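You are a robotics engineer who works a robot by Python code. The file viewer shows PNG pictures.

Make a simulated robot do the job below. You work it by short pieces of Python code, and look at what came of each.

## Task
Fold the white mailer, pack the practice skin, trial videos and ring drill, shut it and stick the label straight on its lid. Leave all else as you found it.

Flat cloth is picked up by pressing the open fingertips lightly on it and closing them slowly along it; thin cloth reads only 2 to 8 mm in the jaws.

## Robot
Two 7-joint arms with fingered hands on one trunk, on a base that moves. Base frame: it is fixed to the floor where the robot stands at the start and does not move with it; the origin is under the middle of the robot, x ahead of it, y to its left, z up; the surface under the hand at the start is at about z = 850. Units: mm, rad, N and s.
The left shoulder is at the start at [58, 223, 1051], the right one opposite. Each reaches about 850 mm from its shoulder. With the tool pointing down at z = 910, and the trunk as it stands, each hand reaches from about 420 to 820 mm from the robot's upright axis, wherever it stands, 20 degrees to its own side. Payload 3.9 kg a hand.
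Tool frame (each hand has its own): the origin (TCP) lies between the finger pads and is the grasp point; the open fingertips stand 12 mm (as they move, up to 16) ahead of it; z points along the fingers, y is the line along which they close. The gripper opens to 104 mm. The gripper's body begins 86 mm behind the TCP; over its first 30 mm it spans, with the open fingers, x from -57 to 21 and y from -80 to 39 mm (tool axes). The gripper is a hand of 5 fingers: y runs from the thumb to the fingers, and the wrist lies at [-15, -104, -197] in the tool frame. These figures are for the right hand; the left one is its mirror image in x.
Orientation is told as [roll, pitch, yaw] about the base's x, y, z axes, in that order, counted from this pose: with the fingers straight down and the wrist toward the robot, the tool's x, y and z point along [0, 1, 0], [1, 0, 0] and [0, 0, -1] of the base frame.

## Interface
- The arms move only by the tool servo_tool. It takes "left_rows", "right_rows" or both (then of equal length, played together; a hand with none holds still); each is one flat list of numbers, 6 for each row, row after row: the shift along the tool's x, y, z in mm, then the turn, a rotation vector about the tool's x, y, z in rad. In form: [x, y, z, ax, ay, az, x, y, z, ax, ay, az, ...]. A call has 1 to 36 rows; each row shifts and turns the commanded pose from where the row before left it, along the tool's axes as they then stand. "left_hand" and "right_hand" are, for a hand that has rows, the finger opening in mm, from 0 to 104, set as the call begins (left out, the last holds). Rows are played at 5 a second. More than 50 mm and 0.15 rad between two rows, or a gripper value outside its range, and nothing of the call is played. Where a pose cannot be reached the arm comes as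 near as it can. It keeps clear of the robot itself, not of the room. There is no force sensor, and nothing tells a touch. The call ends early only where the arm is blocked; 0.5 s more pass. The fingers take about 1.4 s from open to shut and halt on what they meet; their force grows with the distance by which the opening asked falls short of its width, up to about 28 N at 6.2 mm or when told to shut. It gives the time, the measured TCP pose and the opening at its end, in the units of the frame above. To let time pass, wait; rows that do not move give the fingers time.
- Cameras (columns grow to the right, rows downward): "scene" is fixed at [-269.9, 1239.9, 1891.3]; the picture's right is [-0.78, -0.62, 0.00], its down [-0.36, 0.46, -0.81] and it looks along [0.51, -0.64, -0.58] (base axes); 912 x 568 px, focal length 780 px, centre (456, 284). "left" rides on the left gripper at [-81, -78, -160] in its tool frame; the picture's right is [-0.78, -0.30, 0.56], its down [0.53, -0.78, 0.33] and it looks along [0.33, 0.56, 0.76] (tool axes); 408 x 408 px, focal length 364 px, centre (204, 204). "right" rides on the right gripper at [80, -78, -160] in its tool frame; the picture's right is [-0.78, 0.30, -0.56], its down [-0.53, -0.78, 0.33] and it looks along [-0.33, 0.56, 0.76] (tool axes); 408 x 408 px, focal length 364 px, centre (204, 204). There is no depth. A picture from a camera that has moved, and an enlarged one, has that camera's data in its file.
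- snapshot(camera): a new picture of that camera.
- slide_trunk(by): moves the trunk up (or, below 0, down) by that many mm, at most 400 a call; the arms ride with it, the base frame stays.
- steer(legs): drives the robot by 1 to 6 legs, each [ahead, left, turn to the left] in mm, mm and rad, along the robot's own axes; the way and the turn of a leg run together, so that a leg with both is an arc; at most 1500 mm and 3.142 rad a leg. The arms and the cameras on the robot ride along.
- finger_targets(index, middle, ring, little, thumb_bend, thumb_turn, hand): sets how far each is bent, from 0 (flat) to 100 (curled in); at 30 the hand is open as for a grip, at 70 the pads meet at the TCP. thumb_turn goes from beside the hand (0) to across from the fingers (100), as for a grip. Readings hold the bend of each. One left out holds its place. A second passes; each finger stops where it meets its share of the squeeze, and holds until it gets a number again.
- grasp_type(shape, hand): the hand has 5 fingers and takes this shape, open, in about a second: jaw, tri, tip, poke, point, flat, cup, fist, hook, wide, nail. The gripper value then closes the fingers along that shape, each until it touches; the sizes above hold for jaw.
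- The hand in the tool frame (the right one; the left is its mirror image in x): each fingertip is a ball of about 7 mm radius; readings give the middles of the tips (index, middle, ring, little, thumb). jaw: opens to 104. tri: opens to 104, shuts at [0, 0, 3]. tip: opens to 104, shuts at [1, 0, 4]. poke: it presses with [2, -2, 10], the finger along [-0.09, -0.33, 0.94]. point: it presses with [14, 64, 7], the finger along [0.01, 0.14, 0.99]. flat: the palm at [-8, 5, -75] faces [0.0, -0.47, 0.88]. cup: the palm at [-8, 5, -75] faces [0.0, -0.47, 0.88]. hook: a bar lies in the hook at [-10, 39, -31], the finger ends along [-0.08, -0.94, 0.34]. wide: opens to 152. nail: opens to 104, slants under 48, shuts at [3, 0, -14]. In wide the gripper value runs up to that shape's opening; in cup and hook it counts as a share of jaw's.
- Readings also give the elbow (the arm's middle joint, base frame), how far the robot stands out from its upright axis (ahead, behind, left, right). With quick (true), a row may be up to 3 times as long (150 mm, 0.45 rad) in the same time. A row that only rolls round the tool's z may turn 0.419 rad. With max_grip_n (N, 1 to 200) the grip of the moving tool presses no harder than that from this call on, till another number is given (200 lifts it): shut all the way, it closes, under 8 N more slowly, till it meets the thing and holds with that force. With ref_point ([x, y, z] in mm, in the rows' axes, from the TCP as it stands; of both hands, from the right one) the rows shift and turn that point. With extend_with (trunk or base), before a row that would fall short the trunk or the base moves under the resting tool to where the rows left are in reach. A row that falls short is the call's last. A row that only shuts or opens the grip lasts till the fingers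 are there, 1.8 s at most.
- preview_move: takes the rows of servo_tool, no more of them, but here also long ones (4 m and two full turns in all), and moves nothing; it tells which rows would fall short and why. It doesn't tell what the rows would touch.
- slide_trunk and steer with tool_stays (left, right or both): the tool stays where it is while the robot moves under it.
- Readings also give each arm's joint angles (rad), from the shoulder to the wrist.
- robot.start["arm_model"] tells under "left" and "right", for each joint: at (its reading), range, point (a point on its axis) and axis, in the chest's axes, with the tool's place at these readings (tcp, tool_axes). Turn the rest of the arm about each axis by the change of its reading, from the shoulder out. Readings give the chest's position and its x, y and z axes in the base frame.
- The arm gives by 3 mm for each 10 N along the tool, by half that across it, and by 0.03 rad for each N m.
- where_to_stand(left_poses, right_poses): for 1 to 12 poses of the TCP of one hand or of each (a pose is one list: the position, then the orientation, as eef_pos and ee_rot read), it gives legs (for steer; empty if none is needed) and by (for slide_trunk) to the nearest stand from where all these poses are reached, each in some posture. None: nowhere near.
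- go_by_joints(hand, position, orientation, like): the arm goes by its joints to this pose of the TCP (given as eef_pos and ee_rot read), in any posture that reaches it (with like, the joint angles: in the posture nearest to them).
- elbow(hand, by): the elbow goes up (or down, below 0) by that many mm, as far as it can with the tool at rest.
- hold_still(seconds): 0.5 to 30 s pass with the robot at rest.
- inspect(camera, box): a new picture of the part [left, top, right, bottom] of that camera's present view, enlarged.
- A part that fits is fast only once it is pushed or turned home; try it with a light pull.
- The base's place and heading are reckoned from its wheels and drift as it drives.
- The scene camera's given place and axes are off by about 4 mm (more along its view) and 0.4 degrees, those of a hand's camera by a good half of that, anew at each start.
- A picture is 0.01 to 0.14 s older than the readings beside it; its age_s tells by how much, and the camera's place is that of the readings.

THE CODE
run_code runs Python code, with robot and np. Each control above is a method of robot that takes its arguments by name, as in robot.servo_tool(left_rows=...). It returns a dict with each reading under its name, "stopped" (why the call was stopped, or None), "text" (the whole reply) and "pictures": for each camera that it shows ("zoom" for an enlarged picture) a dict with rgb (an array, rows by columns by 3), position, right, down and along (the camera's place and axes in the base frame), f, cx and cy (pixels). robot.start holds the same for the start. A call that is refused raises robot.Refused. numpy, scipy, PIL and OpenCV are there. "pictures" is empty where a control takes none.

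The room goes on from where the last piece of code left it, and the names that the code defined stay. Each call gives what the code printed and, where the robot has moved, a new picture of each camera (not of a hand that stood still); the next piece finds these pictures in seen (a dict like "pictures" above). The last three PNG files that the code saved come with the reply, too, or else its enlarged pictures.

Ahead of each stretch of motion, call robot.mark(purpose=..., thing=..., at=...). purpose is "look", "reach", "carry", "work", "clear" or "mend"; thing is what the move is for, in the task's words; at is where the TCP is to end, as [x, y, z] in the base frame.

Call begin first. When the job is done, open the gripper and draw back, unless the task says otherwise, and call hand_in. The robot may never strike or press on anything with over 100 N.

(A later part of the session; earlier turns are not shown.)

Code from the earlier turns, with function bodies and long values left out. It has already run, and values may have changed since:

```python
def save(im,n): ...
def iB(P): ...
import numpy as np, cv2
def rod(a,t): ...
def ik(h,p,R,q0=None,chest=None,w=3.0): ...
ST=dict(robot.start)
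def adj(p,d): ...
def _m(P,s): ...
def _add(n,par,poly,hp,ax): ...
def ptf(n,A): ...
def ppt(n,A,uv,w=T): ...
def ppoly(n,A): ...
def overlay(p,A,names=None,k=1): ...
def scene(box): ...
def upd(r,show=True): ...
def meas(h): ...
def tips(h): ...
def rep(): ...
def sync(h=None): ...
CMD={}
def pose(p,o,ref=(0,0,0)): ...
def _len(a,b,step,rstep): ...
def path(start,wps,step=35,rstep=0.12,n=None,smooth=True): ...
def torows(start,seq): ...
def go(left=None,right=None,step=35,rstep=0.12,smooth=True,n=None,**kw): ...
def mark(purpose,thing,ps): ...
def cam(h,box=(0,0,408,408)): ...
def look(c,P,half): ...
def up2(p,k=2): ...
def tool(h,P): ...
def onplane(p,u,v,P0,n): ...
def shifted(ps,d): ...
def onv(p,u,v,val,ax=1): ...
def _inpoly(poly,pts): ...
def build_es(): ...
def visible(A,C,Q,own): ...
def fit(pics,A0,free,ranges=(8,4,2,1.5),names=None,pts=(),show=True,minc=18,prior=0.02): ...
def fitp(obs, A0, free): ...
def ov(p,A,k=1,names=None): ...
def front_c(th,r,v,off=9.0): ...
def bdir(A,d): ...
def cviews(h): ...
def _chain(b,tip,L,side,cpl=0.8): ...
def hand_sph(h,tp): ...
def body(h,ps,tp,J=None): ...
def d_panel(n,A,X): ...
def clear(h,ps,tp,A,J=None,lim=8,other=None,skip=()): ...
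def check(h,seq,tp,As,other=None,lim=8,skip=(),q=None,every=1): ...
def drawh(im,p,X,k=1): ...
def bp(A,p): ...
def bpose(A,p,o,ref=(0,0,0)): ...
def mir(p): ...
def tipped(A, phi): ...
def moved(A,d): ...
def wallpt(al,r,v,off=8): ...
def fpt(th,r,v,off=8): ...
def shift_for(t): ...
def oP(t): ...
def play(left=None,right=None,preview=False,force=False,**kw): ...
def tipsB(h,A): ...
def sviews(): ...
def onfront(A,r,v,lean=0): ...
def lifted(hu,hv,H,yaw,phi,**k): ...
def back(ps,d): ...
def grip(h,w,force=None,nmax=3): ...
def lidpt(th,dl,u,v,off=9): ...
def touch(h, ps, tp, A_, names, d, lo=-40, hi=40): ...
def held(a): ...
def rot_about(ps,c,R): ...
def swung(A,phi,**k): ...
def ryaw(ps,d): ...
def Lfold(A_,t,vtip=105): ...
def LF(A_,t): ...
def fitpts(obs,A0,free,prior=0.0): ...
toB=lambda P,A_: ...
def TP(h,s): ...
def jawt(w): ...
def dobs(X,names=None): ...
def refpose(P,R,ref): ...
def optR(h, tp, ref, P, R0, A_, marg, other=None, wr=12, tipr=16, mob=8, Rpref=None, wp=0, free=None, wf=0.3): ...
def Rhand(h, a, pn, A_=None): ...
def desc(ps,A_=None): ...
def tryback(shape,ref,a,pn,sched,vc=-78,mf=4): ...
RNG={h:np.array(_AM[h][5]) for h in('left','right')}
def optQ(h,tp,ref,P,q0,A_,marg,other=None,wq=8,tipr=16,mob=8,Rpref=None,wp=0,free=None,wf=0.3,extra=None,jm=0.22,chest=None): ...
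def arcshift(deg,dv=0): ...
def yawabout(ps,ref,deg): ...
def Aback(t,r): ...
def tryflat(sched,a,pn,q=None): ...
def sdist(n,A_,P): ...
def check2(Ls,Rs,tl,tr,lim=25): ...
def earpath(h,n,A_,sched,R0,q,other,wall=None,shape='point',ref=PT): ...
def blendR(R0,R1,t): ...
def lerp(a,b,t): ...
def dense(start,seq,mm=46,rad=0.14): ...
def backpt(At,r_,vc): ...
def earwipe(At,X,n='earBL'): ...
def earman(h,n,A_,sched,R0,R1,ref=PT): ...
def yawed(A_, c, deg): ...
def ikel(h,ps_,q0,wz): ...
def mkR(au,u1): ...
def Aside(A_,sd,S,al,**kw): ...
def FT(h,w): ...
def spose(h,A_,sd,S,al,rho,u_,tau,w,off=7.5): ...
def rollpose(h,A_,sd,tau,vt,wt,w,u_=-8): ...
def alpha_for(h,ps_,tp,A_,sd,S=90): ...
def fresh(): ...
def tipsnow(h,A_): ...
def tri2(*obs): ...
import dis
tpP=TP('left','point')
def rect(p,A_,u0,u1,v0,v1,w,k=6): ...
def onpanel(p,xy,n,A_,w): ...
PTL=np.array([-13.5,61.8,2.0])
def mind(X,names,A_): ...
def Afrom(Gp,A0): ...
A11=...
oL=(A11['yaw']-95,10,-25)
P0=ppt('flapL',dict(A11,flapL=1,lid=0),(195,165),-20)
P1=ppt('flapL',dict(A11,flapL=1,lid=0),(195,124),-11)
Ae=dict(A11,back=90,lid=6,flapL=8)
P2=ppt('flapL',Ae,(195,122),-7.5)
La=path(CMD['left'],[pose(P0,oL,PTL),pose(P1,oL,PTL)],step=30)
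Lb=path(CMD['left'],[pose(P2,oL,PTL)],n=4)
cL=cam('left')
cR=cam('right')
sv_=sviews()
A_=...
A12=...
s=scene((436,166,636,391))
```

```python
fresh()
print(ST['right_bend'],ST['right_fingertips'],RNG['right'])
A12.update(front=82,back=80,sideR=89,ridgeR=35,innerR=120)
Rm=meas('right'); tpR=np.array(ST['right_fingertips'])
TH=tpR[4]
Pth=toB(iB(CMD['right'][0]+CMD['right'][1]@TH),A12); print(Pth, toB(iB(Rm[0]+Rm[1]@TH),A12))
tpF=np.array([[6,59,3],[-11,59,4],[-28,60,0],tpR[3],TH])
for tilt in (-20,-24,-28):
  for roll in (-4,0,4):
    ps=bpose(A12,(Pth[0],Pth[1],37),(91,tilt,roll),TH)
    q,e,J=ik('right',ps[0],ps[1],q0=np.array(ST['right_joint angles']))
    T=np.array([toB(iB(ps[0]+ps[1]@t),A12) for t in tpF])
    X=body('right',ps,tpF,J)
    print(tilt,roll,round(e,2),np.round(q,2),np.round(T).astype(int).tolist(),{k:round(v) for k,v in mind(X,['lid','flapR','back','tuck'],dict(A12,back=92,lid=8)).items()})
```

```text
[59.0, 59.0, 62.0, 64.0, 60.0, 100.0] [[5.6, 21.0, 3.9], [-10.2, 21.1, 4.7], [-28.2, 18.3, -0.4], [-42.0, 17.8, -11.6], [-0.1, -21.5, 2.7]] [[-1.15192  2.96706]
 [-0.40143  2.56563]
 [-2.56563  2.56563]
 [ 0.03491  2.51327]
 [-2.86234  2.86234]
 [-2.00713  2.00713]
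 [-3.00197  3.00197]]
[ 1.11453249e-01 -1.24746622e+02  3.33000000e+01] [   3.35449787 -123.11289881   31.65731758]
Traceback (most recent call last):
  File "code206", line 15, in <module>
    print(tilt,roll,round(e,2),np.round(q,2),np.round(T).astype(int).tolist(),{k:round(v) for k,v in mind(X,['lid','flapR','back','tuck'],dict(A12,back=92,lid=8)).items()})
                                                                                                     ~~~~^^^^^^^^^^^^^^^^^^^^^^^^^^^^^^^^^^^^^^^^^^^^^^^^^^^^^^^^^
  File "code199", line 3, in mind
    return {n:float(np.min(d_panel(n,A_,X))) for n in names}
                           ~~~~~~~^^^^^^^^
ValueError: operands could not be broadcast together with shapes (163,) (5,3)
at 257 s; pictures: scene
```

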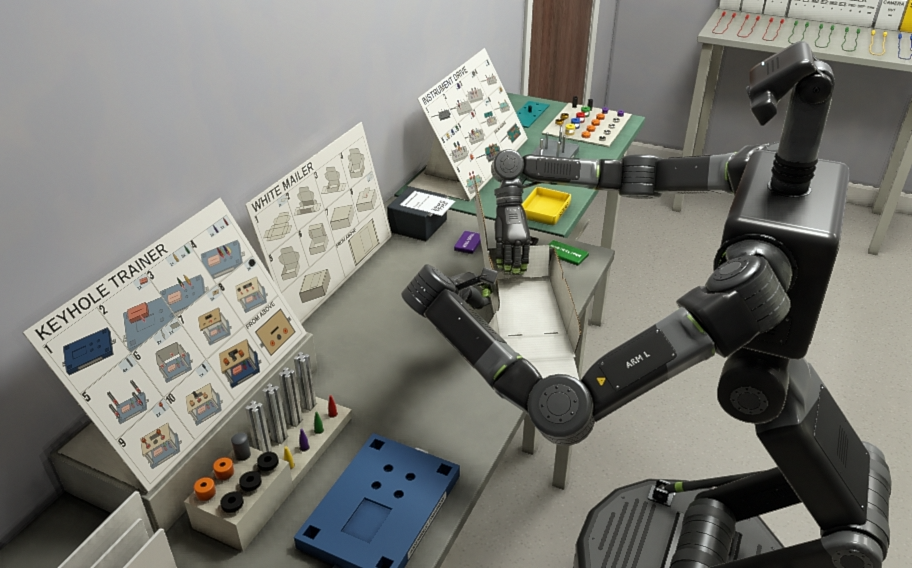

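```python
import types,builtins
def gl(code):
    out=set()
    for ins in dis.get_instructions(code):
        if ins.opname=='LOAD_GLOBAL': out.add(ins.argval)
    for c_ in code.co_consts:
        if isinstance(c_,types.CodeType): out|=gl(c_)
    return out
use={}
for k,v in list(globals().items()):
    if isinstance(v,types.FunctionType) and v.__code__.co_filename.startswith('code'):
        for g_ in gl(v.__code__):
            if g_ in globals() and not isinstance(globals()[g_],(types.FunctionType,types.ModuleType,type)): use.setdefault(g_,[]).append(k)
for k,v in use.items(): print(k,v, type(globals()[k]).__name__)
dis.dis(d_panel)
```

```text
RB ['B', 'iB', 'shifted', 'onv', 'onfront', 'rot_about', 'ryaw', 'Rhand', 'desc', 'rect', 'onpanel', 'Afrom'] ndarray
O ['B', 'iB'] ndarray
CMD ['play', 'mkR'] dict
robot ['play', 'grip', 'fresh', 'tipsnow'] Robot
A ['front_c', 'shift_for', 'lifted', 'Aback', 'tryback', 'arcshift', 'tryflat', 'mkR'] dict
T ['front_c', 'fpt', 'onfront', 'lidpt', 'swung'] ndarray
XL ['shift_for', 'tryback', 'tryflat'] ndarray
ST ['grip', 'fresh'] dict
THF ['Lfold'] ndarray
prel ['held'] ndarray
Rrel ['held'] ndarray
SH ['TP', 'jawt'] dict
OBS ['dobs'] dict
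RNG ['optQ'] dict
c0 ['arcshift'] ndarray
L0 ['arcshift'] tuple
IDX ['tryflat'] ndarray
PAN ['sdist'] dict
PT ['mkR'] ndarray
PI ['mkR'] tuple
 40           RESUME                   0

 41           LOAD_GLOBAL              1 (ptf + NULL)
              LOAD_FAST_LOAD_FAST      1 (n, A)
              CALL                     2
              UNPACK_SEQUENCE          2
              STORE_FAST_STORE_FAST   52 (R, t)
              LOAD_FAST                2 (X)
              LOAD_CONST               0 (None)
              LOAD_CONST               0 (None)
              BUILD_SLICE              2
              LOAD_CONST               0 (None)
              LOAD_CONST               1 (3)
              BUILD_SLICE              2
              BUILD_TUPLE              2
              BINARY_SUBSCR
              LOAD_FAST                4 (t)
              BINARY_OP               10 (-)
              LOAD_FAST                3 (R)
              BINARY_OP                4 (@)
              STORE_FAST               5 (q)
              LOAD_GLOBAL              2 (PAN)
              LOAD_FAST                0 (n)
              BINARY_SUBSCR
              LOAD_CONST               2 (1)
              BINARY_SUBSCR
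              LOAD_CONST               0 (None)
              LOAD_CONST               0 (None)
              BUILD_SLICE              2
              LOAD_CONST               0 (None)
              LOAD_CONST               3 (2)
              BUILD_SLICE              2
              BUILD_TUPLE              2
              BINARY_SUBSCR
              STORE_FAST_LOAD_FAST   102 (P, P)
              STORE_FAST               7 (a)
              LOAD_GLOBAL              4 (np)
              LOAD_ATTR                7 (roll + NULL|self)
              LOAD_FAST                6 (P)
              LOAD_CONST               4 (-1)
              LOAD_CONST               5 (0)
              CALL                     3
              STORE_FAST_LOAD_FAST   136 (b, b)
              LOAD_FAST                7 (a)
              BINARY_OP               10 (-)
              STORE_FAST               9 (ab)

 42           LOAD_GLOBAL              4 (np)
              LOAD_ATTR                9 (clip + NULL|self)
              LOAD_FAST                5 (q)
              LOAD_CONST               0 (None)
              LOAD_CONST               0 (None)
              BUILD_SLICE              2
              LOAD_CONST               0 (None)
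              LOAD_CONST               0 (None)
              LOAD_CONST               3 (2)
              BUILD_SLICE              2
              BUILD_TUPLE              3
              BINARY_SUBSCR
              LOAD_FAST                7 (a)
              BINARY_OP               10 (-)
              LOAD_FAST                9 (ab)
              BINARY_OP                5 (*)
              LOAD_ATTR               11 (sum + NULL|self)
              LOAD_CONST               3 (2)
              CALL                     1
              LOAD_FAST_LOAD_FAST    153 (ab, ab)
              BINARY_OP                5 (*)
              LOAD_ATTR               11 (sum + NULL|self)
              LOAD_CONST               2 (1)
              CALL                     1
              BINARY_OP               11 (/)
              LOAD_CONST               5 (0)
              LOAD_CONST               2 (1)
              CALL                     3
              STORE_FAST              10 (s)
              LOAD_GLOBAL              4 (np)
              LOAD_ATTR               12 (linalg)
              LOAD_ATTR               15 (norm + NULL|self)
              LOAD_FAST                5 (q)
              LOAD_CONST               0 (None)
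              LOAD_CONST               0 (None)
              BUILD_SLICE              2
              LOAD_CONST               0 (None)
              LOAD_CONST               0 (None)
              LOAD_CONST               3 (2)
              BUILD_SLICE              2
              BUILD_TUPLE              3
              BINARY_SUBSCR
              LOAD_FAST                7 (a)
              BINARY_OP               10 (-)
              LOAD_FAST               10 (s)
              LOAD_CONST               6 ((Ellipsis, None))
              BINARY_SUBSCR
              LOAD_FAST                9 (ab)
              BINARY_OP                5 (*)
              BINARY_OP               10 (-)
              LOAD_CONST               3 (2)
              LOAD_CONST               7 (('axis',))
              CALL_KW                  2
              LOAD_ATTR               17 (min + NULL|self)
              LOAD_CONST               2 (1)
              CALL                     1
              STORE_FAST              11 (d)

 43           LOAD_CONST               5 (0)
              LOAD_FAST               11 (d)
              LOAD_GLOBAL             19 (_inpoly + NULL)
              LOAD_FAST_LOAD_FAST    101 (P, q)
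              LOAD_CONST               0 (None)
              LOAD_CONST               0 (None)
              BUILD_SLICE              2
              LOAD_CONST               0 (None)
              LOAD_CONST               3 (2)
              BUILD_SLICE              2
              BUILD_TUPLE              2
              BINARY_SUBSCR
              CALL                     2
              STORE_SUBSCR

 44           LOAD_GLOBAL              4 (np)
              LOAD_ATTR               21 (hypot + NULL|self)
              LOAD_FAST_LOAD_FAST    181 (d, q)
              LOAD_CONST               0 (None)
              LOAD_CONST               0 (None)
              BUILD_SLICE              2
              LOAD_CONST               3 (2)
              BUILD_TUPLE              2
              BINARY_SUBSCR
              LOAD_GLOBAL             22 (T)
              LOAD_CONST               3 (2)
              BINARY_OP               11 (/)
              BINARY_OP               10 (-)
              CALL                     2
              LOAD_CONST               2 (1)
              BINARY_OP               10 (-)
              LOAD_FAST                2 (X)
              LOAD_CONST               0 (None)
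              LOAD_CONST               0 (None)
              BUILD_SLICE              2
              LOAD_CONST               1 (3)
              BUILD_TUPLE              2
              BINARY_SUBSCR
              BINARY_OP               10 (-)
              RETURN_VALUE
at 257 s; pictures: none, as the robot has not moved
```

```python
T=1.6
use={}
for k,v in list(globals().items()):
    if isinstance(v,types.FunctionType) and v.__globals__ is globals():
        for g_ in gl(v.__code__):
            if g_ in globals() and not isinstance(globals()[g_],(types.FunctionType,types.ModuleType,type)): use.setdefault(g_,[]).append(k)
print({k:len(v) for k,v in use.items()})
for tilt in (-20,-24,-28):
  for roll in (-4,0,4):
    ps=bpose(A12,(Pth[0],Pth[1],37),(91,tilt,roll),TH)
    q,e,J=ik('right',ps[0],ps[1],q0=np.array(ST['right_joint angles']))
    Tt=np.array([toB(iB(ps[0]+ps[1]@t),A12) for t in tpF])
    X=body('right',ps,tpF,J)
    print(tilt,roll,round(e,2),np.round(q,2),np.round(Tt).astype(int).tolist(),{k:round(v) for k,v in mind(X,['lid','flapR','back','tuck'],dict(A12,back=92,lid=8)).items()})
```

```text
{'RB': 14, 'O': 2, 'R00': 3, '_AM': 2, 'ST': 8, 'PAN': 11, 'T': 11, 'dS': 2, 'robot': 9, 'CMD': 6, 'ES': 2, 'A': 8, 'SH': 3, '_HC': 1, 'FL_': 1, 'MCP': 1, 'OBS': 2, 'PART': 1, 'XL': 3, 'LOG': 1, 'THF': 1, 'prel': 1, 'Rrel': 1, 'RNG': 1, 'c0': 1, 'L0': 1, 'IDX': 1, 'PT': 1, 'PI': 1}
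-20 -4 0.0 [ 1.33  0.48 -1.39  1.31  1.6  -1.42 -1.35] [[-5, -49, 9], [12, -49, 9], [28, -47, 14], [41, -82, 40], [0, -125, 37]] {'lid': 5, 'flapR': 4, 'back': 19, 'tuck': 1}
-20 0 0.01 [ 1.37  0.44 -1.44  1.23  1.65 -1.46 -1.36] [[-7, -49, 9], [10, -49, 8], [27, -47, 12], [41, -82, 37], [0, -125, 37]] {'lid': -5, 'flapR': -7, 'back': 17, 'tuck': -9}
-20 4 0.01 [ 1.4   0.39 -1.49  1.14  1.7  -1.5  -1.38] [[-9, -49, 10], [8, -49, 8], [25, -47, 10], [41, -82, 34], [0, -125, 37]] {'lid': -15, 'flapR': -19, 'back': 14, 'tuck': -15}
-24 -4 0.0 [ 1.34  0.47 -1.42  1.34  1.54 -1.42 -1.29] [[-5, -51, 4], [12, -52, 4], [29, -49, 8], [41, -82, 37], [0, -125, 37]] {'lid': 4, 'flapR': 4, 'back': 19, 'tuck': -8}
-24 0 0.01 [ 1.38  0.43 -1.47  1.26  1.6  -1.46 -1.31] [[-7, -51, 4], [10, -52, 3], [27, -49, 6], [41, -82, 34], [0, -125, 37]] {'lid': -7, 'flapR': -7, 'back': 17, 'tuck': -20}
-24 4 0.01 [ 1.41  0.38 -1.52  1.18  1.65 -1.5  -1.33] [[-10, -51, 4], [7, -52, 2], [24, -49, 4], [41, -82, 31], [0, -125, 37]] {'lid': -18, 'flapR': -18, 'back': 14, 'tuck': -29}
-28 -4 0.01 [ 1.36  0.46 -1.45  1.37  1.48 -1.42 -1.24] [[-5, -54, -1], [12, -54, -1], [29, -51, 3], [42, -83, 34], [0, -125, 37]] {'lid': 4, 'flapR': 5, 'back': 19, 'tuck': -12}
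-28 0 0.01 [ 1.39  0.42 -1.5   1.29  1.54 -1.45 -1.26] [[-7, -54, -1], [10, -54, -2], [27, -51, 1], [41, -83, 31], [0, -125, 37]] {'lid': -7, 'flapR': -6, 'back': 17, 'tuck': -26}
-28 4 0.01 [ 1.42  0.37 -1.55  1.21  1.6  -1.49 -1.29] [[-10, -54, -1], [7, -54, -3], [24, -51, -1], [41, -83, 28], [0, -125, 37]] {'lid': -18, 'flapR': -16, 'back': 14, 'tuck': -40}
at 257 s; pictures: none, as the robot has not moved
```

```python
A12.update(back=79.5,lid=0,flapL=2,earBL=-28)
qL=np.array(ST['left_joint angles'])
res=[]
for yaw in (-85,-95,-105,-115):
  for tilt in (0,10,20):
    for roll in (-25,-35):
      dm=[]
      for bk in (79.5,91):
        A_=dict(A12,back=bk)
        ps=pose(ppt('back',A_,(132,98),-7.5),(A12['yaw']+yaw,tilt,roll),PTL)
        q,e,J=ik('left',ps[0],ps[1],q0=qL)
        XL_=body('left',ps,tpP,J); tipc=iB(ps[0]+ps[1]@PTL); m=np.linalg.norm(XL_[:,:3]-tipc,axis=1)>20
        d=mind(XL_[m],['flapL','lid','earBL','back','tuck'],A_); k_=min(d,key=d.get); dm.append((k_,round(d[k_])))
      rg=np.array(RNG['left']); jm=np.min(np.minimum(q-rg[:,0],rg[:,1]-q))
      print(yaw,tilt,roll,round(e,1),dm,round(float((XL_[:,2]-XL_[:,3]).min())),round(jm,2),np.round(q,2))
```

```text
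-85 0 -25 0.0 [('flapL', 0), ('flapL', 6)] 58 0.77 [ 0.91  0.77 -0.88  1.58  1.68 -1.23 -0.26]
-85 0 -35 0.0 [('flapL', 6), ('earBL', 6)] 57 0.7 [ 0.9   0.73 -0.85  1.43  1.82 -1.31 -0.31]
-85 10 -25 0.0 [('flapL', -1), ('earBL', -1)] 58 0.85 [ 0.7   0.79 -0.7   1.66  1.66 -1.1  -0.32]
-85 10 -35 0.0 [('earBL', -2), ('earBL', -3)] 50 0.82 [ 0.7   0.74 -0.67  1.54  1.79 -1.18 -0.34]
-85 20 -25 0.0 [('earBL', -8), ('earBL', -9)] 48 0.8 [ 0.5   0.77 -0.54  1.72  1.66 -0.98 -0.41]
-85 20 -35 0.0 [('earBL', -9), ('earBL', -10)] 41 0.89 [ 0.49  0.72 -0.5   1.62  1.76 -1.07 -0.39]
-95 0 -25 0.0 [('flapL', 6), ('lid', 10)] 58 0.67 [ 1.01  0.71 -0.96  1.41  1.79 -1.34 -0.48]
-95 0 -35 0.0 [('lid', 9), ('earBL', 11)] 57 0.57 [ 1.02  0.65 -0.96  1.24  1.91 -1.43 -0.52]
-95 10 -25 0.0 [('flapL', 5), ('earBL', 4)] 58 0.76 [ 0.81  0.73 -0.76  1.49  1.78 -1.24 -0.53]
-95 10 -35 0.0 [('earBL', 5), ('earBL', 3)] 50 0.67 [ 0.83  0.68 -0.76  1.35  1.89 -1.34 -0.53]
-95 20 -25 0.0 [('earBL', 1), ('earBL', -1)] 48 0.85 [ 0.62  0.71 -0.58  1.54  1.79 -1.16 -0.62]
-95 20 -35 0.0 [('earBL', 0), ('earBL', -2)] 41 0.76 [ 0.64  0.67 -0.57  1.43  1.87 -1.25 -0.57]
-105 0 -25 0.0 [('lid', 5), ('lid', 9)] 58 0.56 [ 1.12  0.63 -1.06  1.23  1.88 -1.45 -0.69]
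-105 0 -35 0.0 [('lid', 9), ('lid', 12)] 57 0.45 [ 1.15  0.56 -1.1   1.03  1.99 -1.56 -0.72]
-105 10 -25 0.0 [('lid', 6), ('earBL', 5)] 58 0.63 [ 0.94  0.66 -0.86  1.3   1.88 -1.38 -0.73]
-105 10 -35 0.0 [('earBL', 7), ('earBL', 6)] 50 0.53 [ 0.98  0.61 -0.9   1.13  1.97 -1.48 -0.72]
-105 20 -25 0.0 [('earBL', -1), ('earBL', -4)] 48 0.69 [ 0.76  0.66 -0.67  1.34  1.89 -1.32 -0.8 ]
-105 20 -35 0.0 [('earBL', -1), ('earBL', -3)] 41 0.6 [ 0.8   0.62 -0.7   1.21  1.96 -1.41 -0.74]
-115 0 -25 0.0 [('lid', 4), ('lid', 8)] 58 0.45 [ 1.22  0.53 -1.17  1.03  1.95 -1.56 -0.9 ]
-115 0 -35 0.0 [('lid', 7), ('lid', 11)] 57 0.31 [ 1.26  0.42 -1.24  0.77  2.05 -1.69 -0.94]
-115 10 -25 0.0 [('lid', 6), ('lid', 10)] 58 0.5 [ 1.07  0.58 -0.99  1.08  1.96 -1.51 -0.93]
-115 10 -35 0.0 [('lid', 9), ('lid', 12)] 50 0.38 [ 1.12  0.5  -1.05  0.88  2.05 -1.63 -0.92]
-115 20 -25 0.0 [('earBL', 4), ('earBL', 3)] 48 0.53 [ 0.92  0.59 -0.8   1.11  1.98 -1.47 -0.98]
-115 20 -35 0.0 [('earBL', 5), ('earBL', 4)] 41 0.44 [ 0.97  0.53 -0.86  0.96  2.05 -1.57 -0.93]
at 257 s; pictures: none, as the robot has not moved
```

```python
Rh=bpose(A12,(-1,-124.7,37),(91,-25,-4),TH)
mark('mend','bottom of the mailer',Rh)
upd(robot.finger_targets(hand='right',index=34,middle=34,ring=25))
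print(ST['right_bend'],tipsB('right',A12))
oL=(A12['yaw']-97,0,-35)
La=path(CMD['left'],[pose(ppt('back',A12,(165,118),-24),(A12['yaw']-96,4,-31),PTL),pose(ppt('back',A12,(134,98),-13),oL,PTL)],n=5)
check('left',La,tpP,A12,lim=8,q=qL)
Rs=path(CMD['right'],[Rh],n=5)
play(left=La,right=Rs)
print(ST['right_bend'],tipsB('right',A12))
cL=cam('left'); cR=cam('right')
A13=fit(sviews()+[cR,cL],A12,['du','dv','yaw','front','back','lid','flapL','earBL'],ranges=(10,6,4,2,1.5))
s=scene((456,216,596,303)); save(s['rgb'],'s0.png')
print(tipsB('right',A13),tipsB('left',A13))
```

```text
t 258.1
left [-44.9 111.3 112.1] point 0.2  err [-0.8  0.5  0.1] [ 0.  -0.2 -0.1] q [ 0.94  0.72 -0.7   1.42  1.84 -1.46 -0.56] elb [-289.  368.  194.]
right [   0.2 -185.5   34.4] fingers 61.7  err [ 2.   3.1 -1.6] [ 0.2 -0.1 -0. ] q [ 1.15  0.36 -0.95  0.98  1.62 -1.71 -1.59] elb [-212. -388.  212.]
[33.0, 34.0, 26.0, 63.0, 61.0, 100.0] [[-4, -47, 30], [14, -47, 30], [31, -36, 37], [45, -83, 46], [3, -124, 31]]
0  [ 1.   0.7 -0.9  1.3  1.9 -1.4 -0.6] elb [-282.  372.  214.] idx-flapL:7
1  [ 1.1  0.7 -0.9  1.3  2.  -1.4 -0.6] elb [-275.  368.  220.] 
2  [ 1.1  0.7 -1.   1.2  2.  -1.4 -0.6] elb [-268.  361.  222.] 
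3  [ 1.1  0.7 -1.   1.1  2.  -1.4 -0.6] elb [-258.  350.  222.] 
4  [ 1.1  0.6 -1.1  1.1  2.  -1.5 -0.6] elb [-249.  336.  220.] idx-back:7 idx-lid:8
NOTE ["left joints allow a turn about the tool's z of: [0.698, -2.967]", "right joints allow a turn about the tool's z of: [3.491, -2.094]"]
t 259.6
left [-35.  97.  56.] point 0.2  err [-0.3  1.7  1.4] [ 0.3 -0.2 -0.1] q [ 1.    0.56 -0.81  1.11  1.79 -1.58 -0.58] elb [-256.  320.  190.]
right [   0.9 -190.2   35.8] fingers 66.4  err [ 2.8 -0.5  5.4] [1.4 0.4 0.5] q [ 1.16  0.42 -1.09  1.35  1.32 -1.61 -1.33] elb [-215. -400.  215.]
[31.0, 35.0, 25.0, 63.0, 46.0, 100.0] [[-4, -54, 9], [15, -59, 12], [31, -43, 14], [42, -83, 43], [1, -129, 42]]
{'du': -53.1, 'dv': -99.2, 'yaw': 30.4, 'front': 83.4, 'back': 79.5, 'lid': 2.7, 'flapL': 5.4, 'earBL': -29.6} n 504 inl 435 med 0.32
[[-5, -54, 9], [14, -59, 12], [30, -43, 14], [41, -82, 43], [0, -129, 42]] [[96, 98, 64], [157, 162, 97], [172, 162, 94], [184, 161, 91], [111, 129, 87]]
at 260 s; pictures: scene, right, left, s0.png
```

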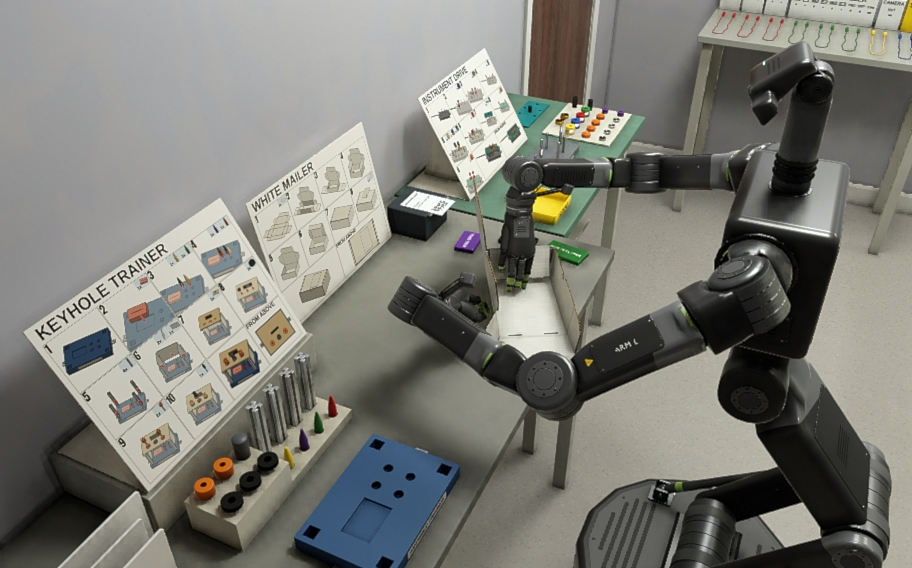

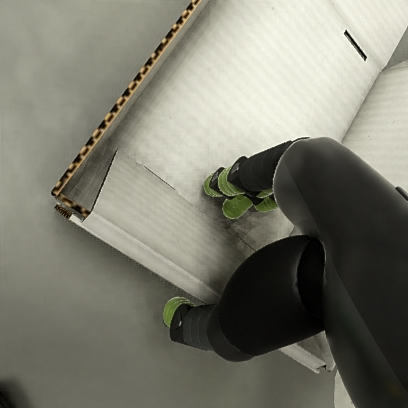

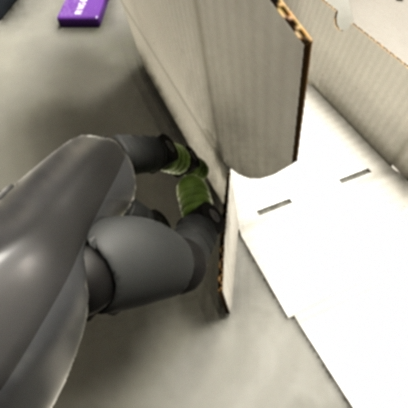

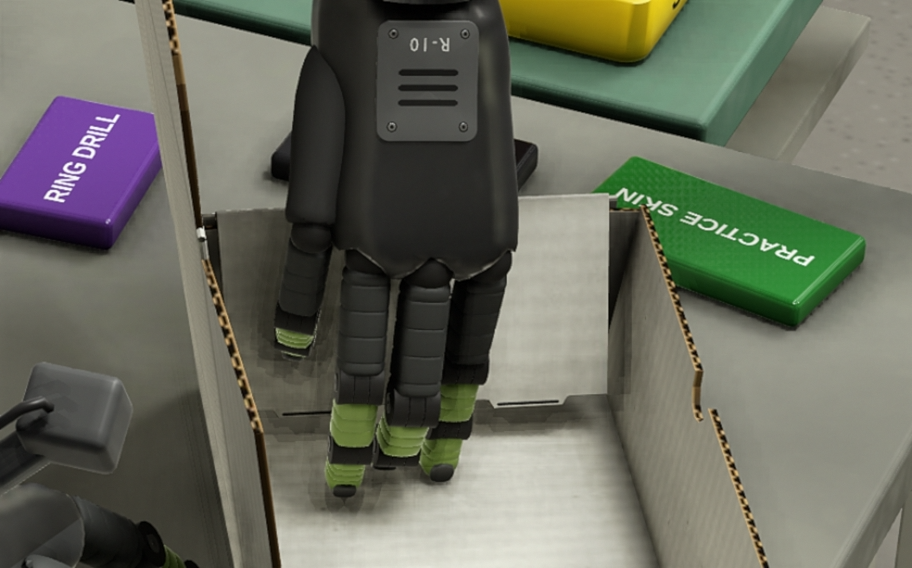

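```python
L0=CMD['left']
Lb=[shifted(L0,bdir(A13,(-d,0,z))) for d,z in ((5,0),(10,0.5),(14,1),(17.5,1))]
mark('work','back wall of the mailer',Lb[-1])
play(left=Lb)
cL=cam('left'); cR=cam('right')
A14=fit(sviews()+[cR,cL],dict(A13,back=89,lid=0,flapL=4),['du','dv','yaw','front','back','lid','flapL','earBL'],ranges=(12,6,4,2,1.5))
s=scene((456,216,596,303)); save(s['rgb'],'s0.png'); save(np.hstack([ov(cL,A14,2),ov(cR,A14,2)]),'o.png')
print(tipsB('right',A14),tipsB('left',A14))
```

```text
NOTE ["left joints allow a turn about the tool's z of: [0.873, -3.142]"]
t 260.9
left [-49.5  87.1  57.7] point 95.9  err [0.2 0.6 2.1] [ 0.2 -0.2  0.2] q [ 0.96  0.58 -0.8   1.22  1.79 -1.55 -0.52] elb [-262.  329.  183.]
right [   0.7 -189.8   35.5] fingers 65.6  err [ 2.6 -0.   5.1] [1.2 0.3 0.5] q [ 1.16  0.42 -1.09  1.35  1.32 -1.61 -1.32] elb [-218. -404.  219.]
{'du': -52.7, 'dv': -98.7, 'yaw': 30.3, 'front': 82.8, 'back': 90.4, 'lid': 1.0, 'flapL': 5.5, 'earBL': -30.2} n 519 inl 454 med 0.27
[[-6, -55, 9], [12, -58, 11], [30, -43, 13], [41, -82, 42], [0, -129, 42]] [[78, 97, 65], [139, 161, 99], [153, 161, 95], [166, 161, 92], [93, 128, 88]]
at 261 s; pictures: scene, left, s0.png, o.png
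```

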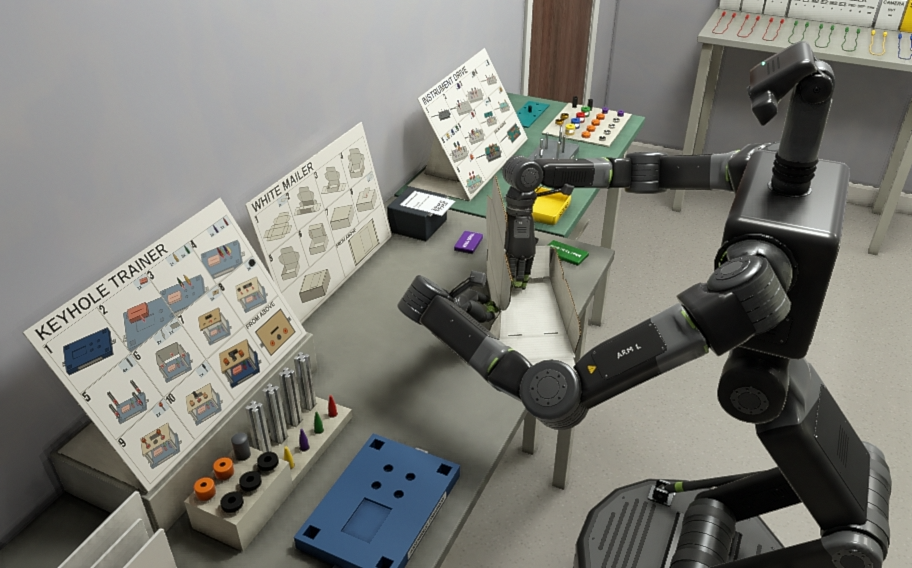

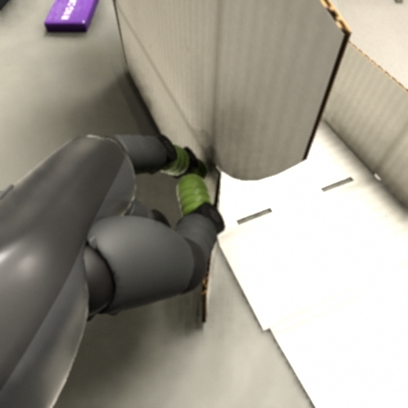

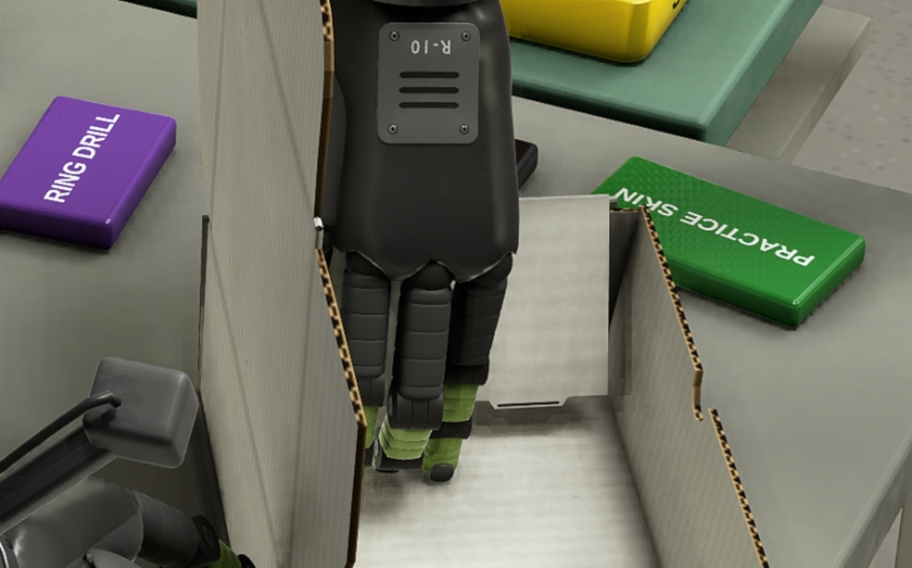

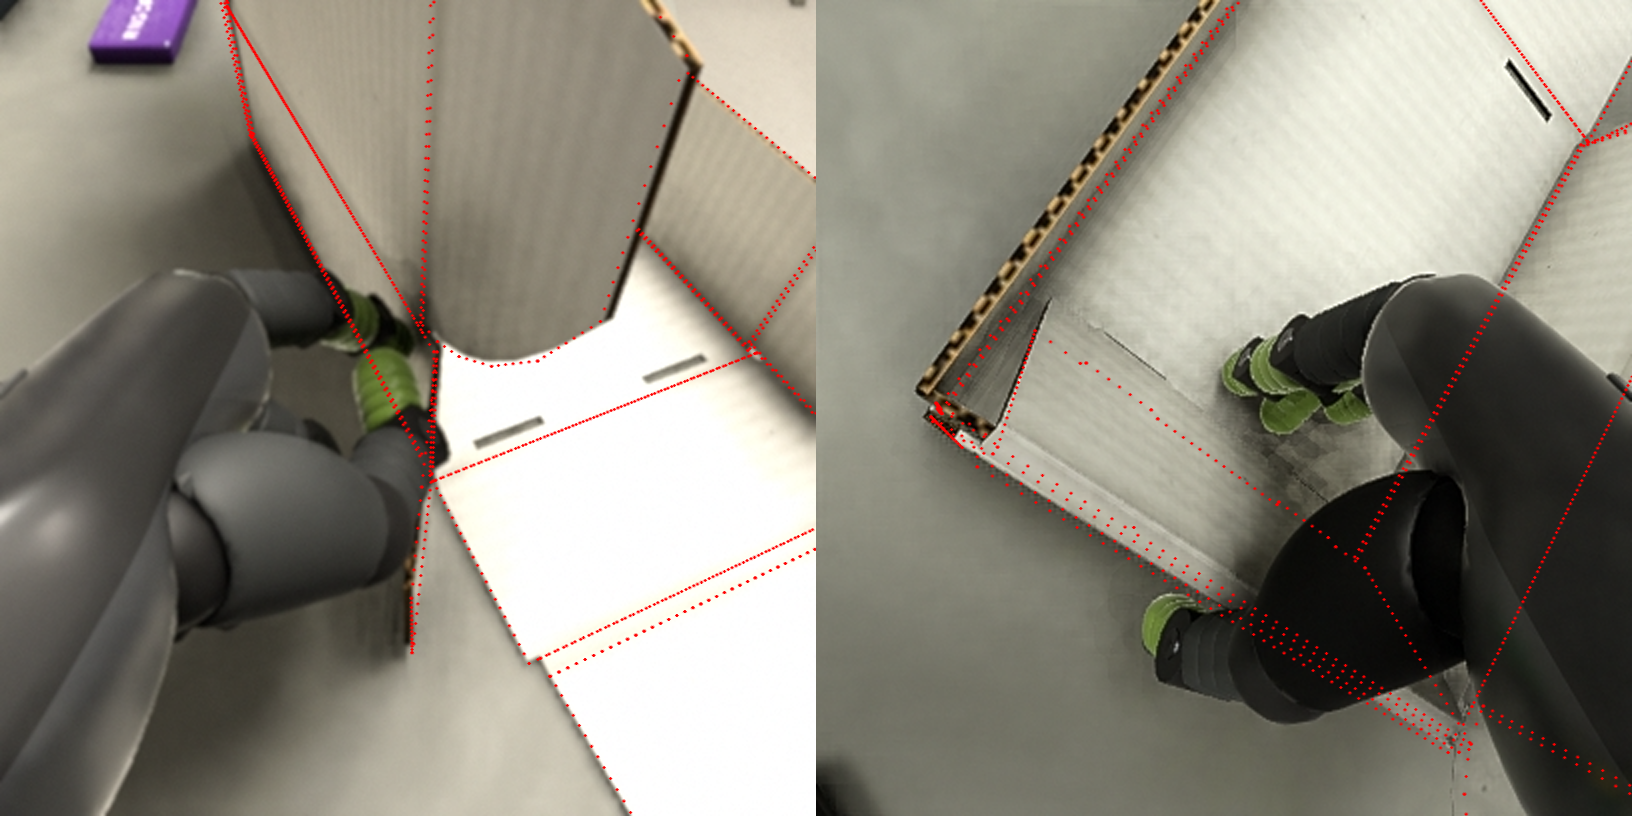

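```python
print(ST['right_bend'],ST['right_fingertips'])
mark('work','right side wall of the mailer',CMD['right'])
upd(robot.finger_targets(hand='right',thumb_bend=68))
print(ST['right_bend'],ST['right_fingertips'],tipsB('right',A14))
cR=cam('right'); save(cv2.resize(cR['rgb'],None,fx=2,fy=2,interpolation=cv2.INTER_CUBIC),'r0.png')
s=scene((456,216,596,303)); save(s['rgb'],'s0.png')
```

```text
[31.0, 34.0, 25.0, 63.0, 46.0, 100.0] [[6.9, 56.9, 3.6], [-11.2, 53.9, 4.2], [-29.5, 66.6, -2.8], [-41.9, 18.9, -12.2], [0.2, -23.8, 3.1]]
t 262.1
left [-49.8  87.2  57.4] point 0.0  err [-0.1  0.8  1.8] [ 0.2 -0.2  0.2] q [ 0.96  0.58 -0.8   1.22  1.79 -1.55 -0.52] elb [-264.  329.  183.]
right [   0.2 -188.7   37. ] fingers 67.0  err [2.1 1.  6.6] [1.1 0.3 0.7] q [ 1.16  0.42 -1.09  1.35  1.32 -1.61 -1.32] elb [-220. -404.  218.]
[31.0, 34.0, 25.0, 63.0, 55.0, 100.0] [[6.9, 56.9, 3.6], [-11.2, 53.9, 4.2], [-29.5, 66.6, -2.8], [-41.5, 18.4, -12.4], [-0.8, -24.5, 2.3]] [[-6, -54, 10], [12, -56, 12], [29, -41, 15], [41, -81, 44], [1, -128, 45]]
at 262 s; pictures: scene, left, r0.png, s0.png
```

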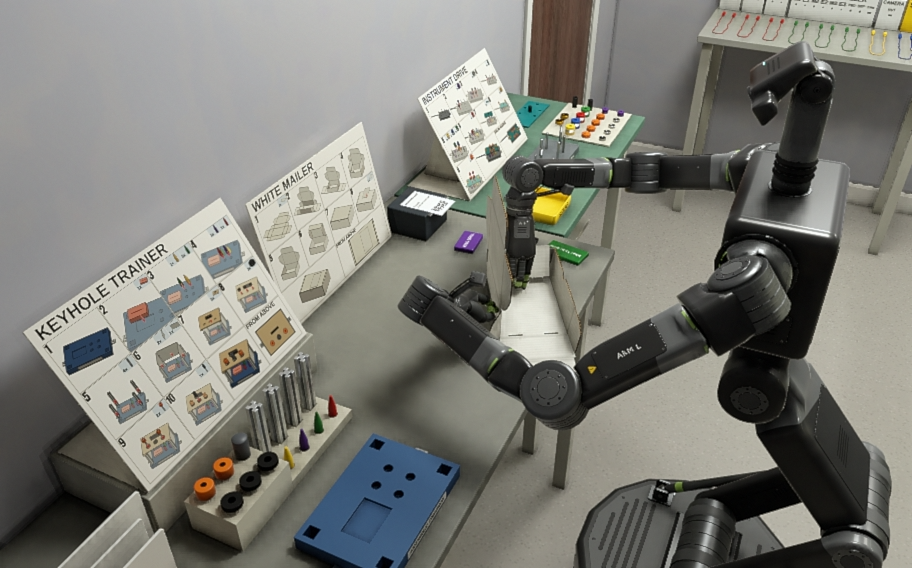

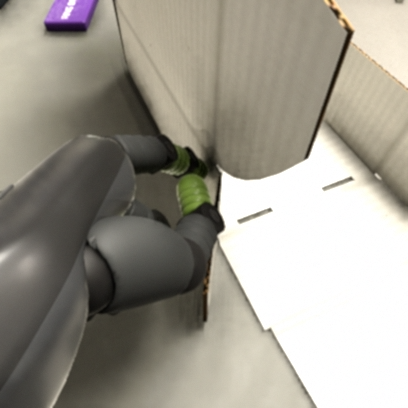

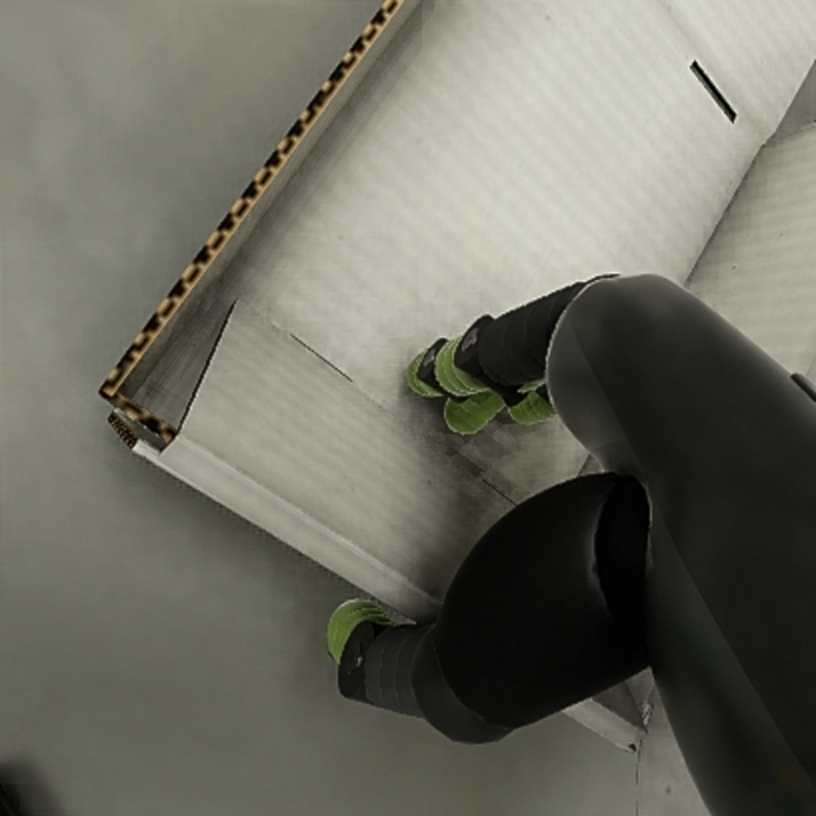

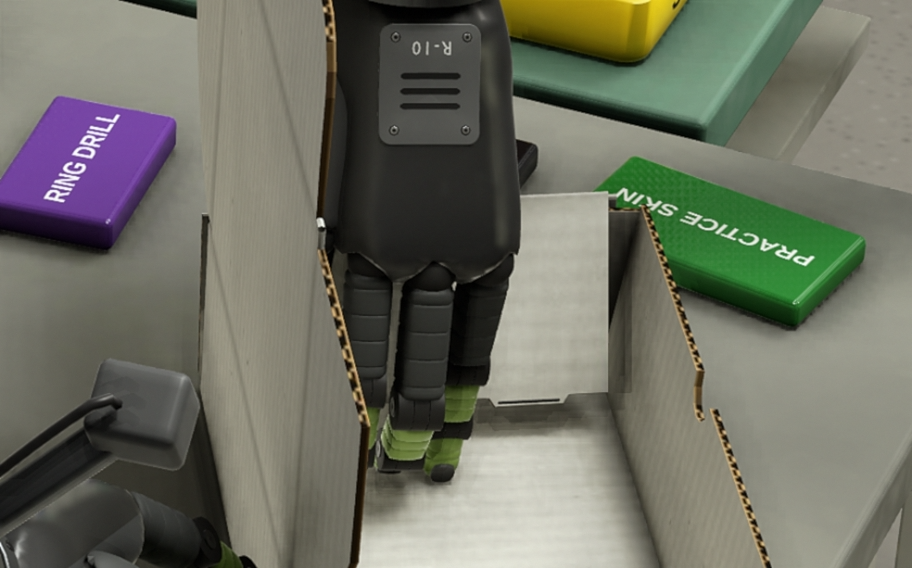

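```python
upd(robot.finger_targets(hand='right',little=55,thumb_bend=63))
print(ST['right_bend'],ST['right_fingertips'],tipsB('right',A14))
cR=cam('right'); save(cv2.resize(cR['rgb'],None,fx=2,fy=2,interpolation=cv2.INTER_CUBIC),'r0.png')
c2=cam('right',(35,170,115,250)); save(cv2.resize(c2['rgb'],None,fx=2,fy=2,interpolation=cv2.INTER_CUBIC),'r1.png')
c2=cam('right',(270,310,350,390)); save(cv2.resize(c2['rgb'],None,fx=2,fy=2,interpolation=cv2.INTER_CUBIC),'r2.png')
```

```text
t 263.4
left [-51.8  86.6  56.4] point 96.0  err [-2.1  0.1  0.8] [ 0.3 -0.1  0.1] q [ 0.96  0.58 -0.8   1.22  1.79 -1.55 -0.52] elb [-264.  329.  187.]
right [  -0.4 -188.8   36.3] fingers 72.5  err [1.6 0.9 5.9] [1.3 0.4 0.7] q [ 1.16  0.42 -1.09  1.35  1.32 -1.62 -1.33] elb [-220. -404.  218.]
[27.0, 34.0, 25.0, 51.0, 50.0, 99.0] [[6.4, 64.3, -0.8], [-11.8, 53.1, 4.4], [-29.5, 66.6, -2.8], [-42.1, 33.9, -12.4], [2.1, -23.2, 2.6]] [[-7, -45, 11], [12, -57, 12], [29, -41, 14], [41, -67, 37], [-2, -127, 43]]
at 263 s; pictures: scene, right, left, r0.png, r1.png, r2.png
```

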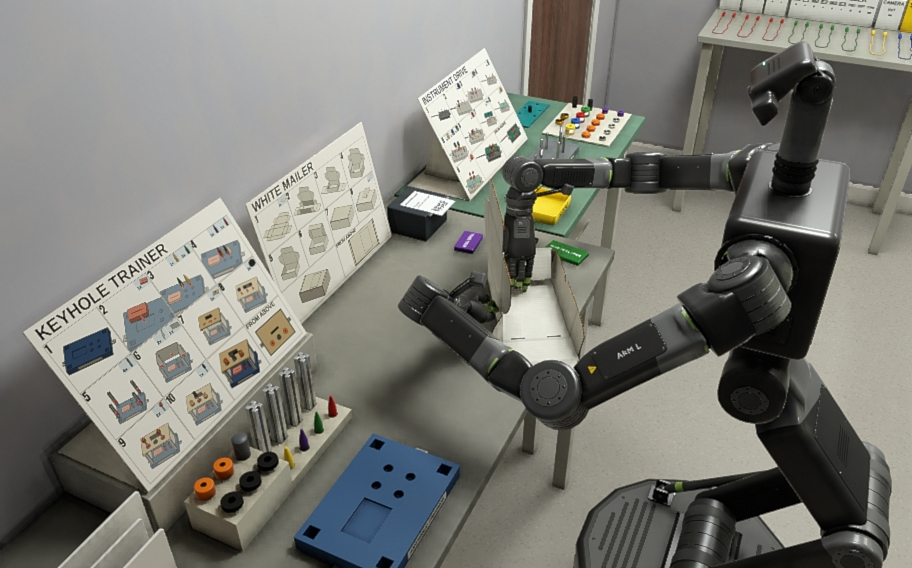

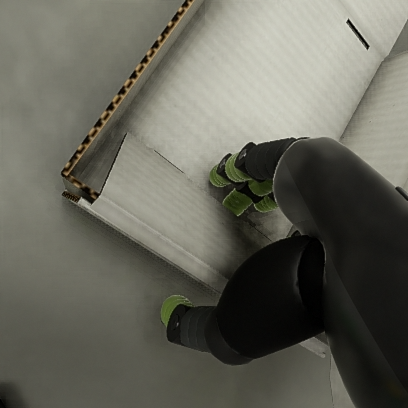

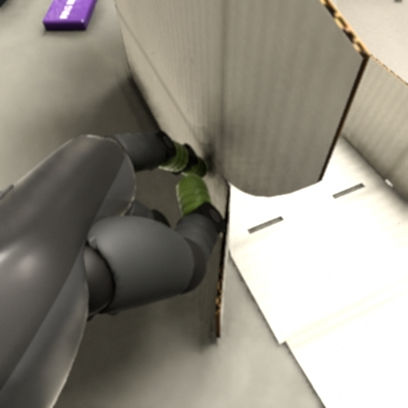

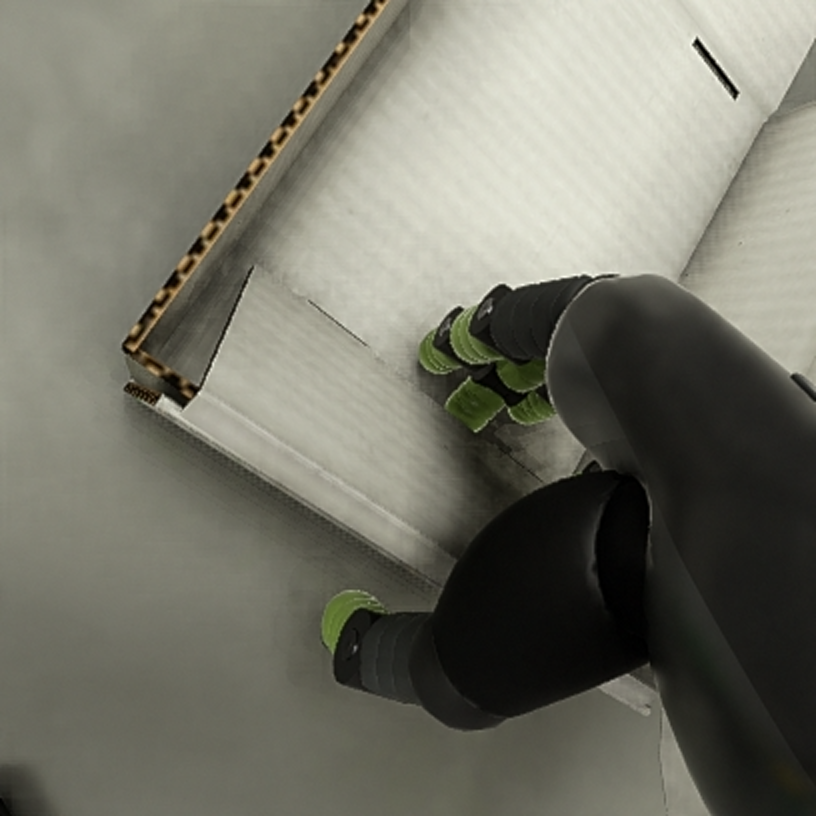

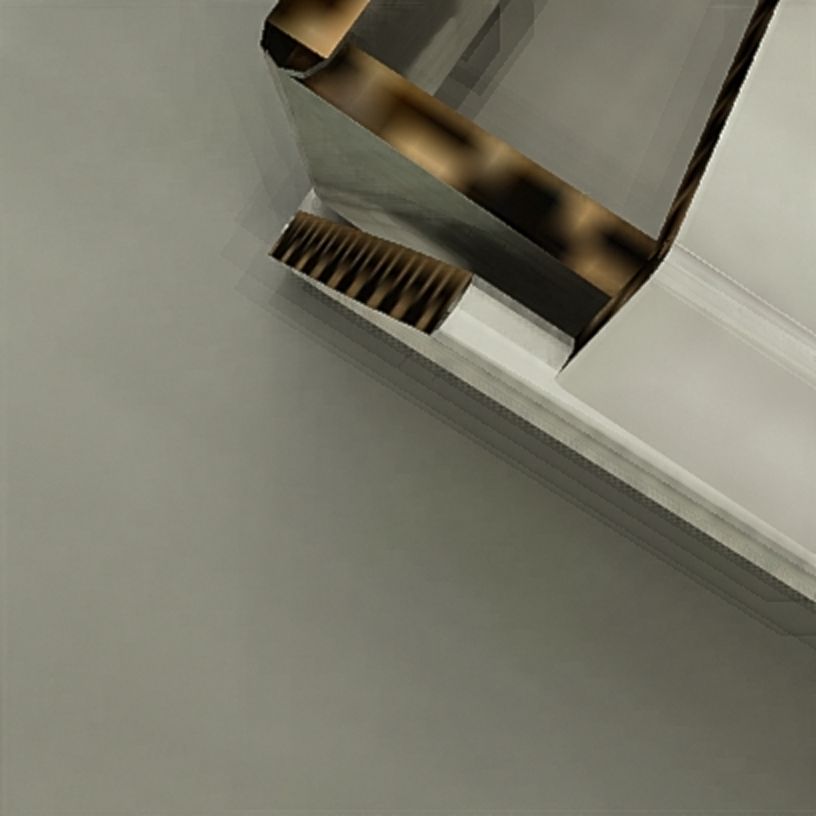

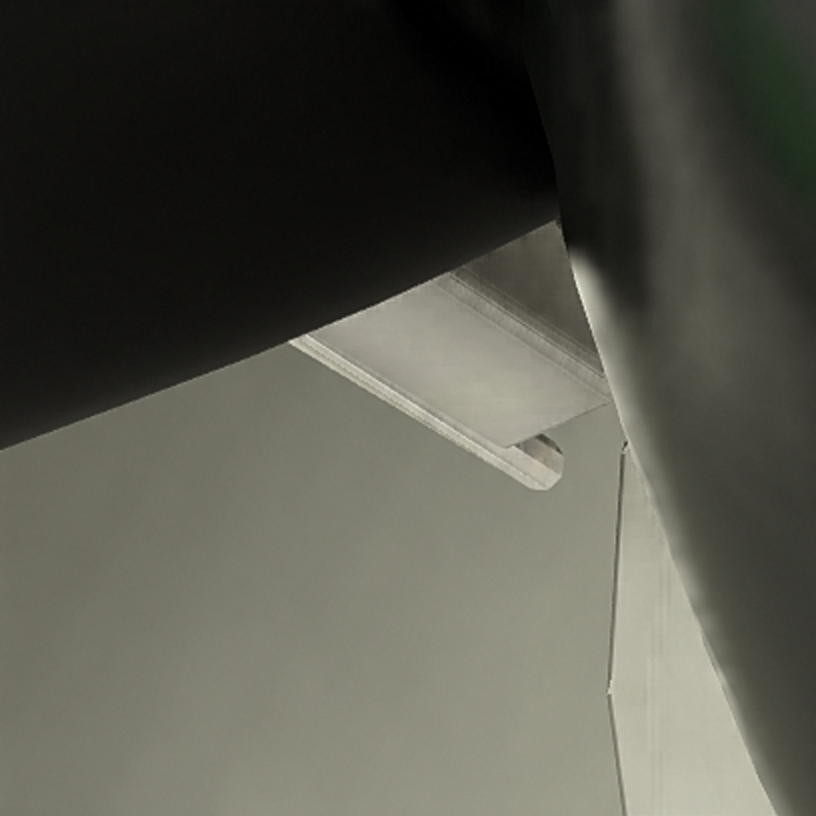

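```python
cL=cam('left'); cR=cam('right')
A15=fit(sviews()+[cR,cL],dict(A14,du=A14['du']-4,dv=A14['dv']+8),['du','dv','yaw','front','back','lid','flapL','earBL'],ranges=(12,6,4,2,1.5))
print(tipsB('right',A15),tipsB('left',A15))
save(np.hstack([ov(cL,A15,2),ov(cR,A15,2)]),'o.png')
```

```text
{'du': -60.9, 'dv': -90.8, 'yaw': 31.3, 'front': 83.1, 'back': 86.6, 'lid': 2.6, 'flapL': 5.5, 'earBL': -29.5} n 452 inl 405 med 0.27
[[-5, -56, 11], [14, -68, 12], [31, -53, 14], [42, -78, 37], [-1, -138, 43]] [[80, 86, 65], [142, 148, 98], [157, 148, 94], [169, 147, 91], [96, 116, 87]]
at 263 s; pictures: o.png
```

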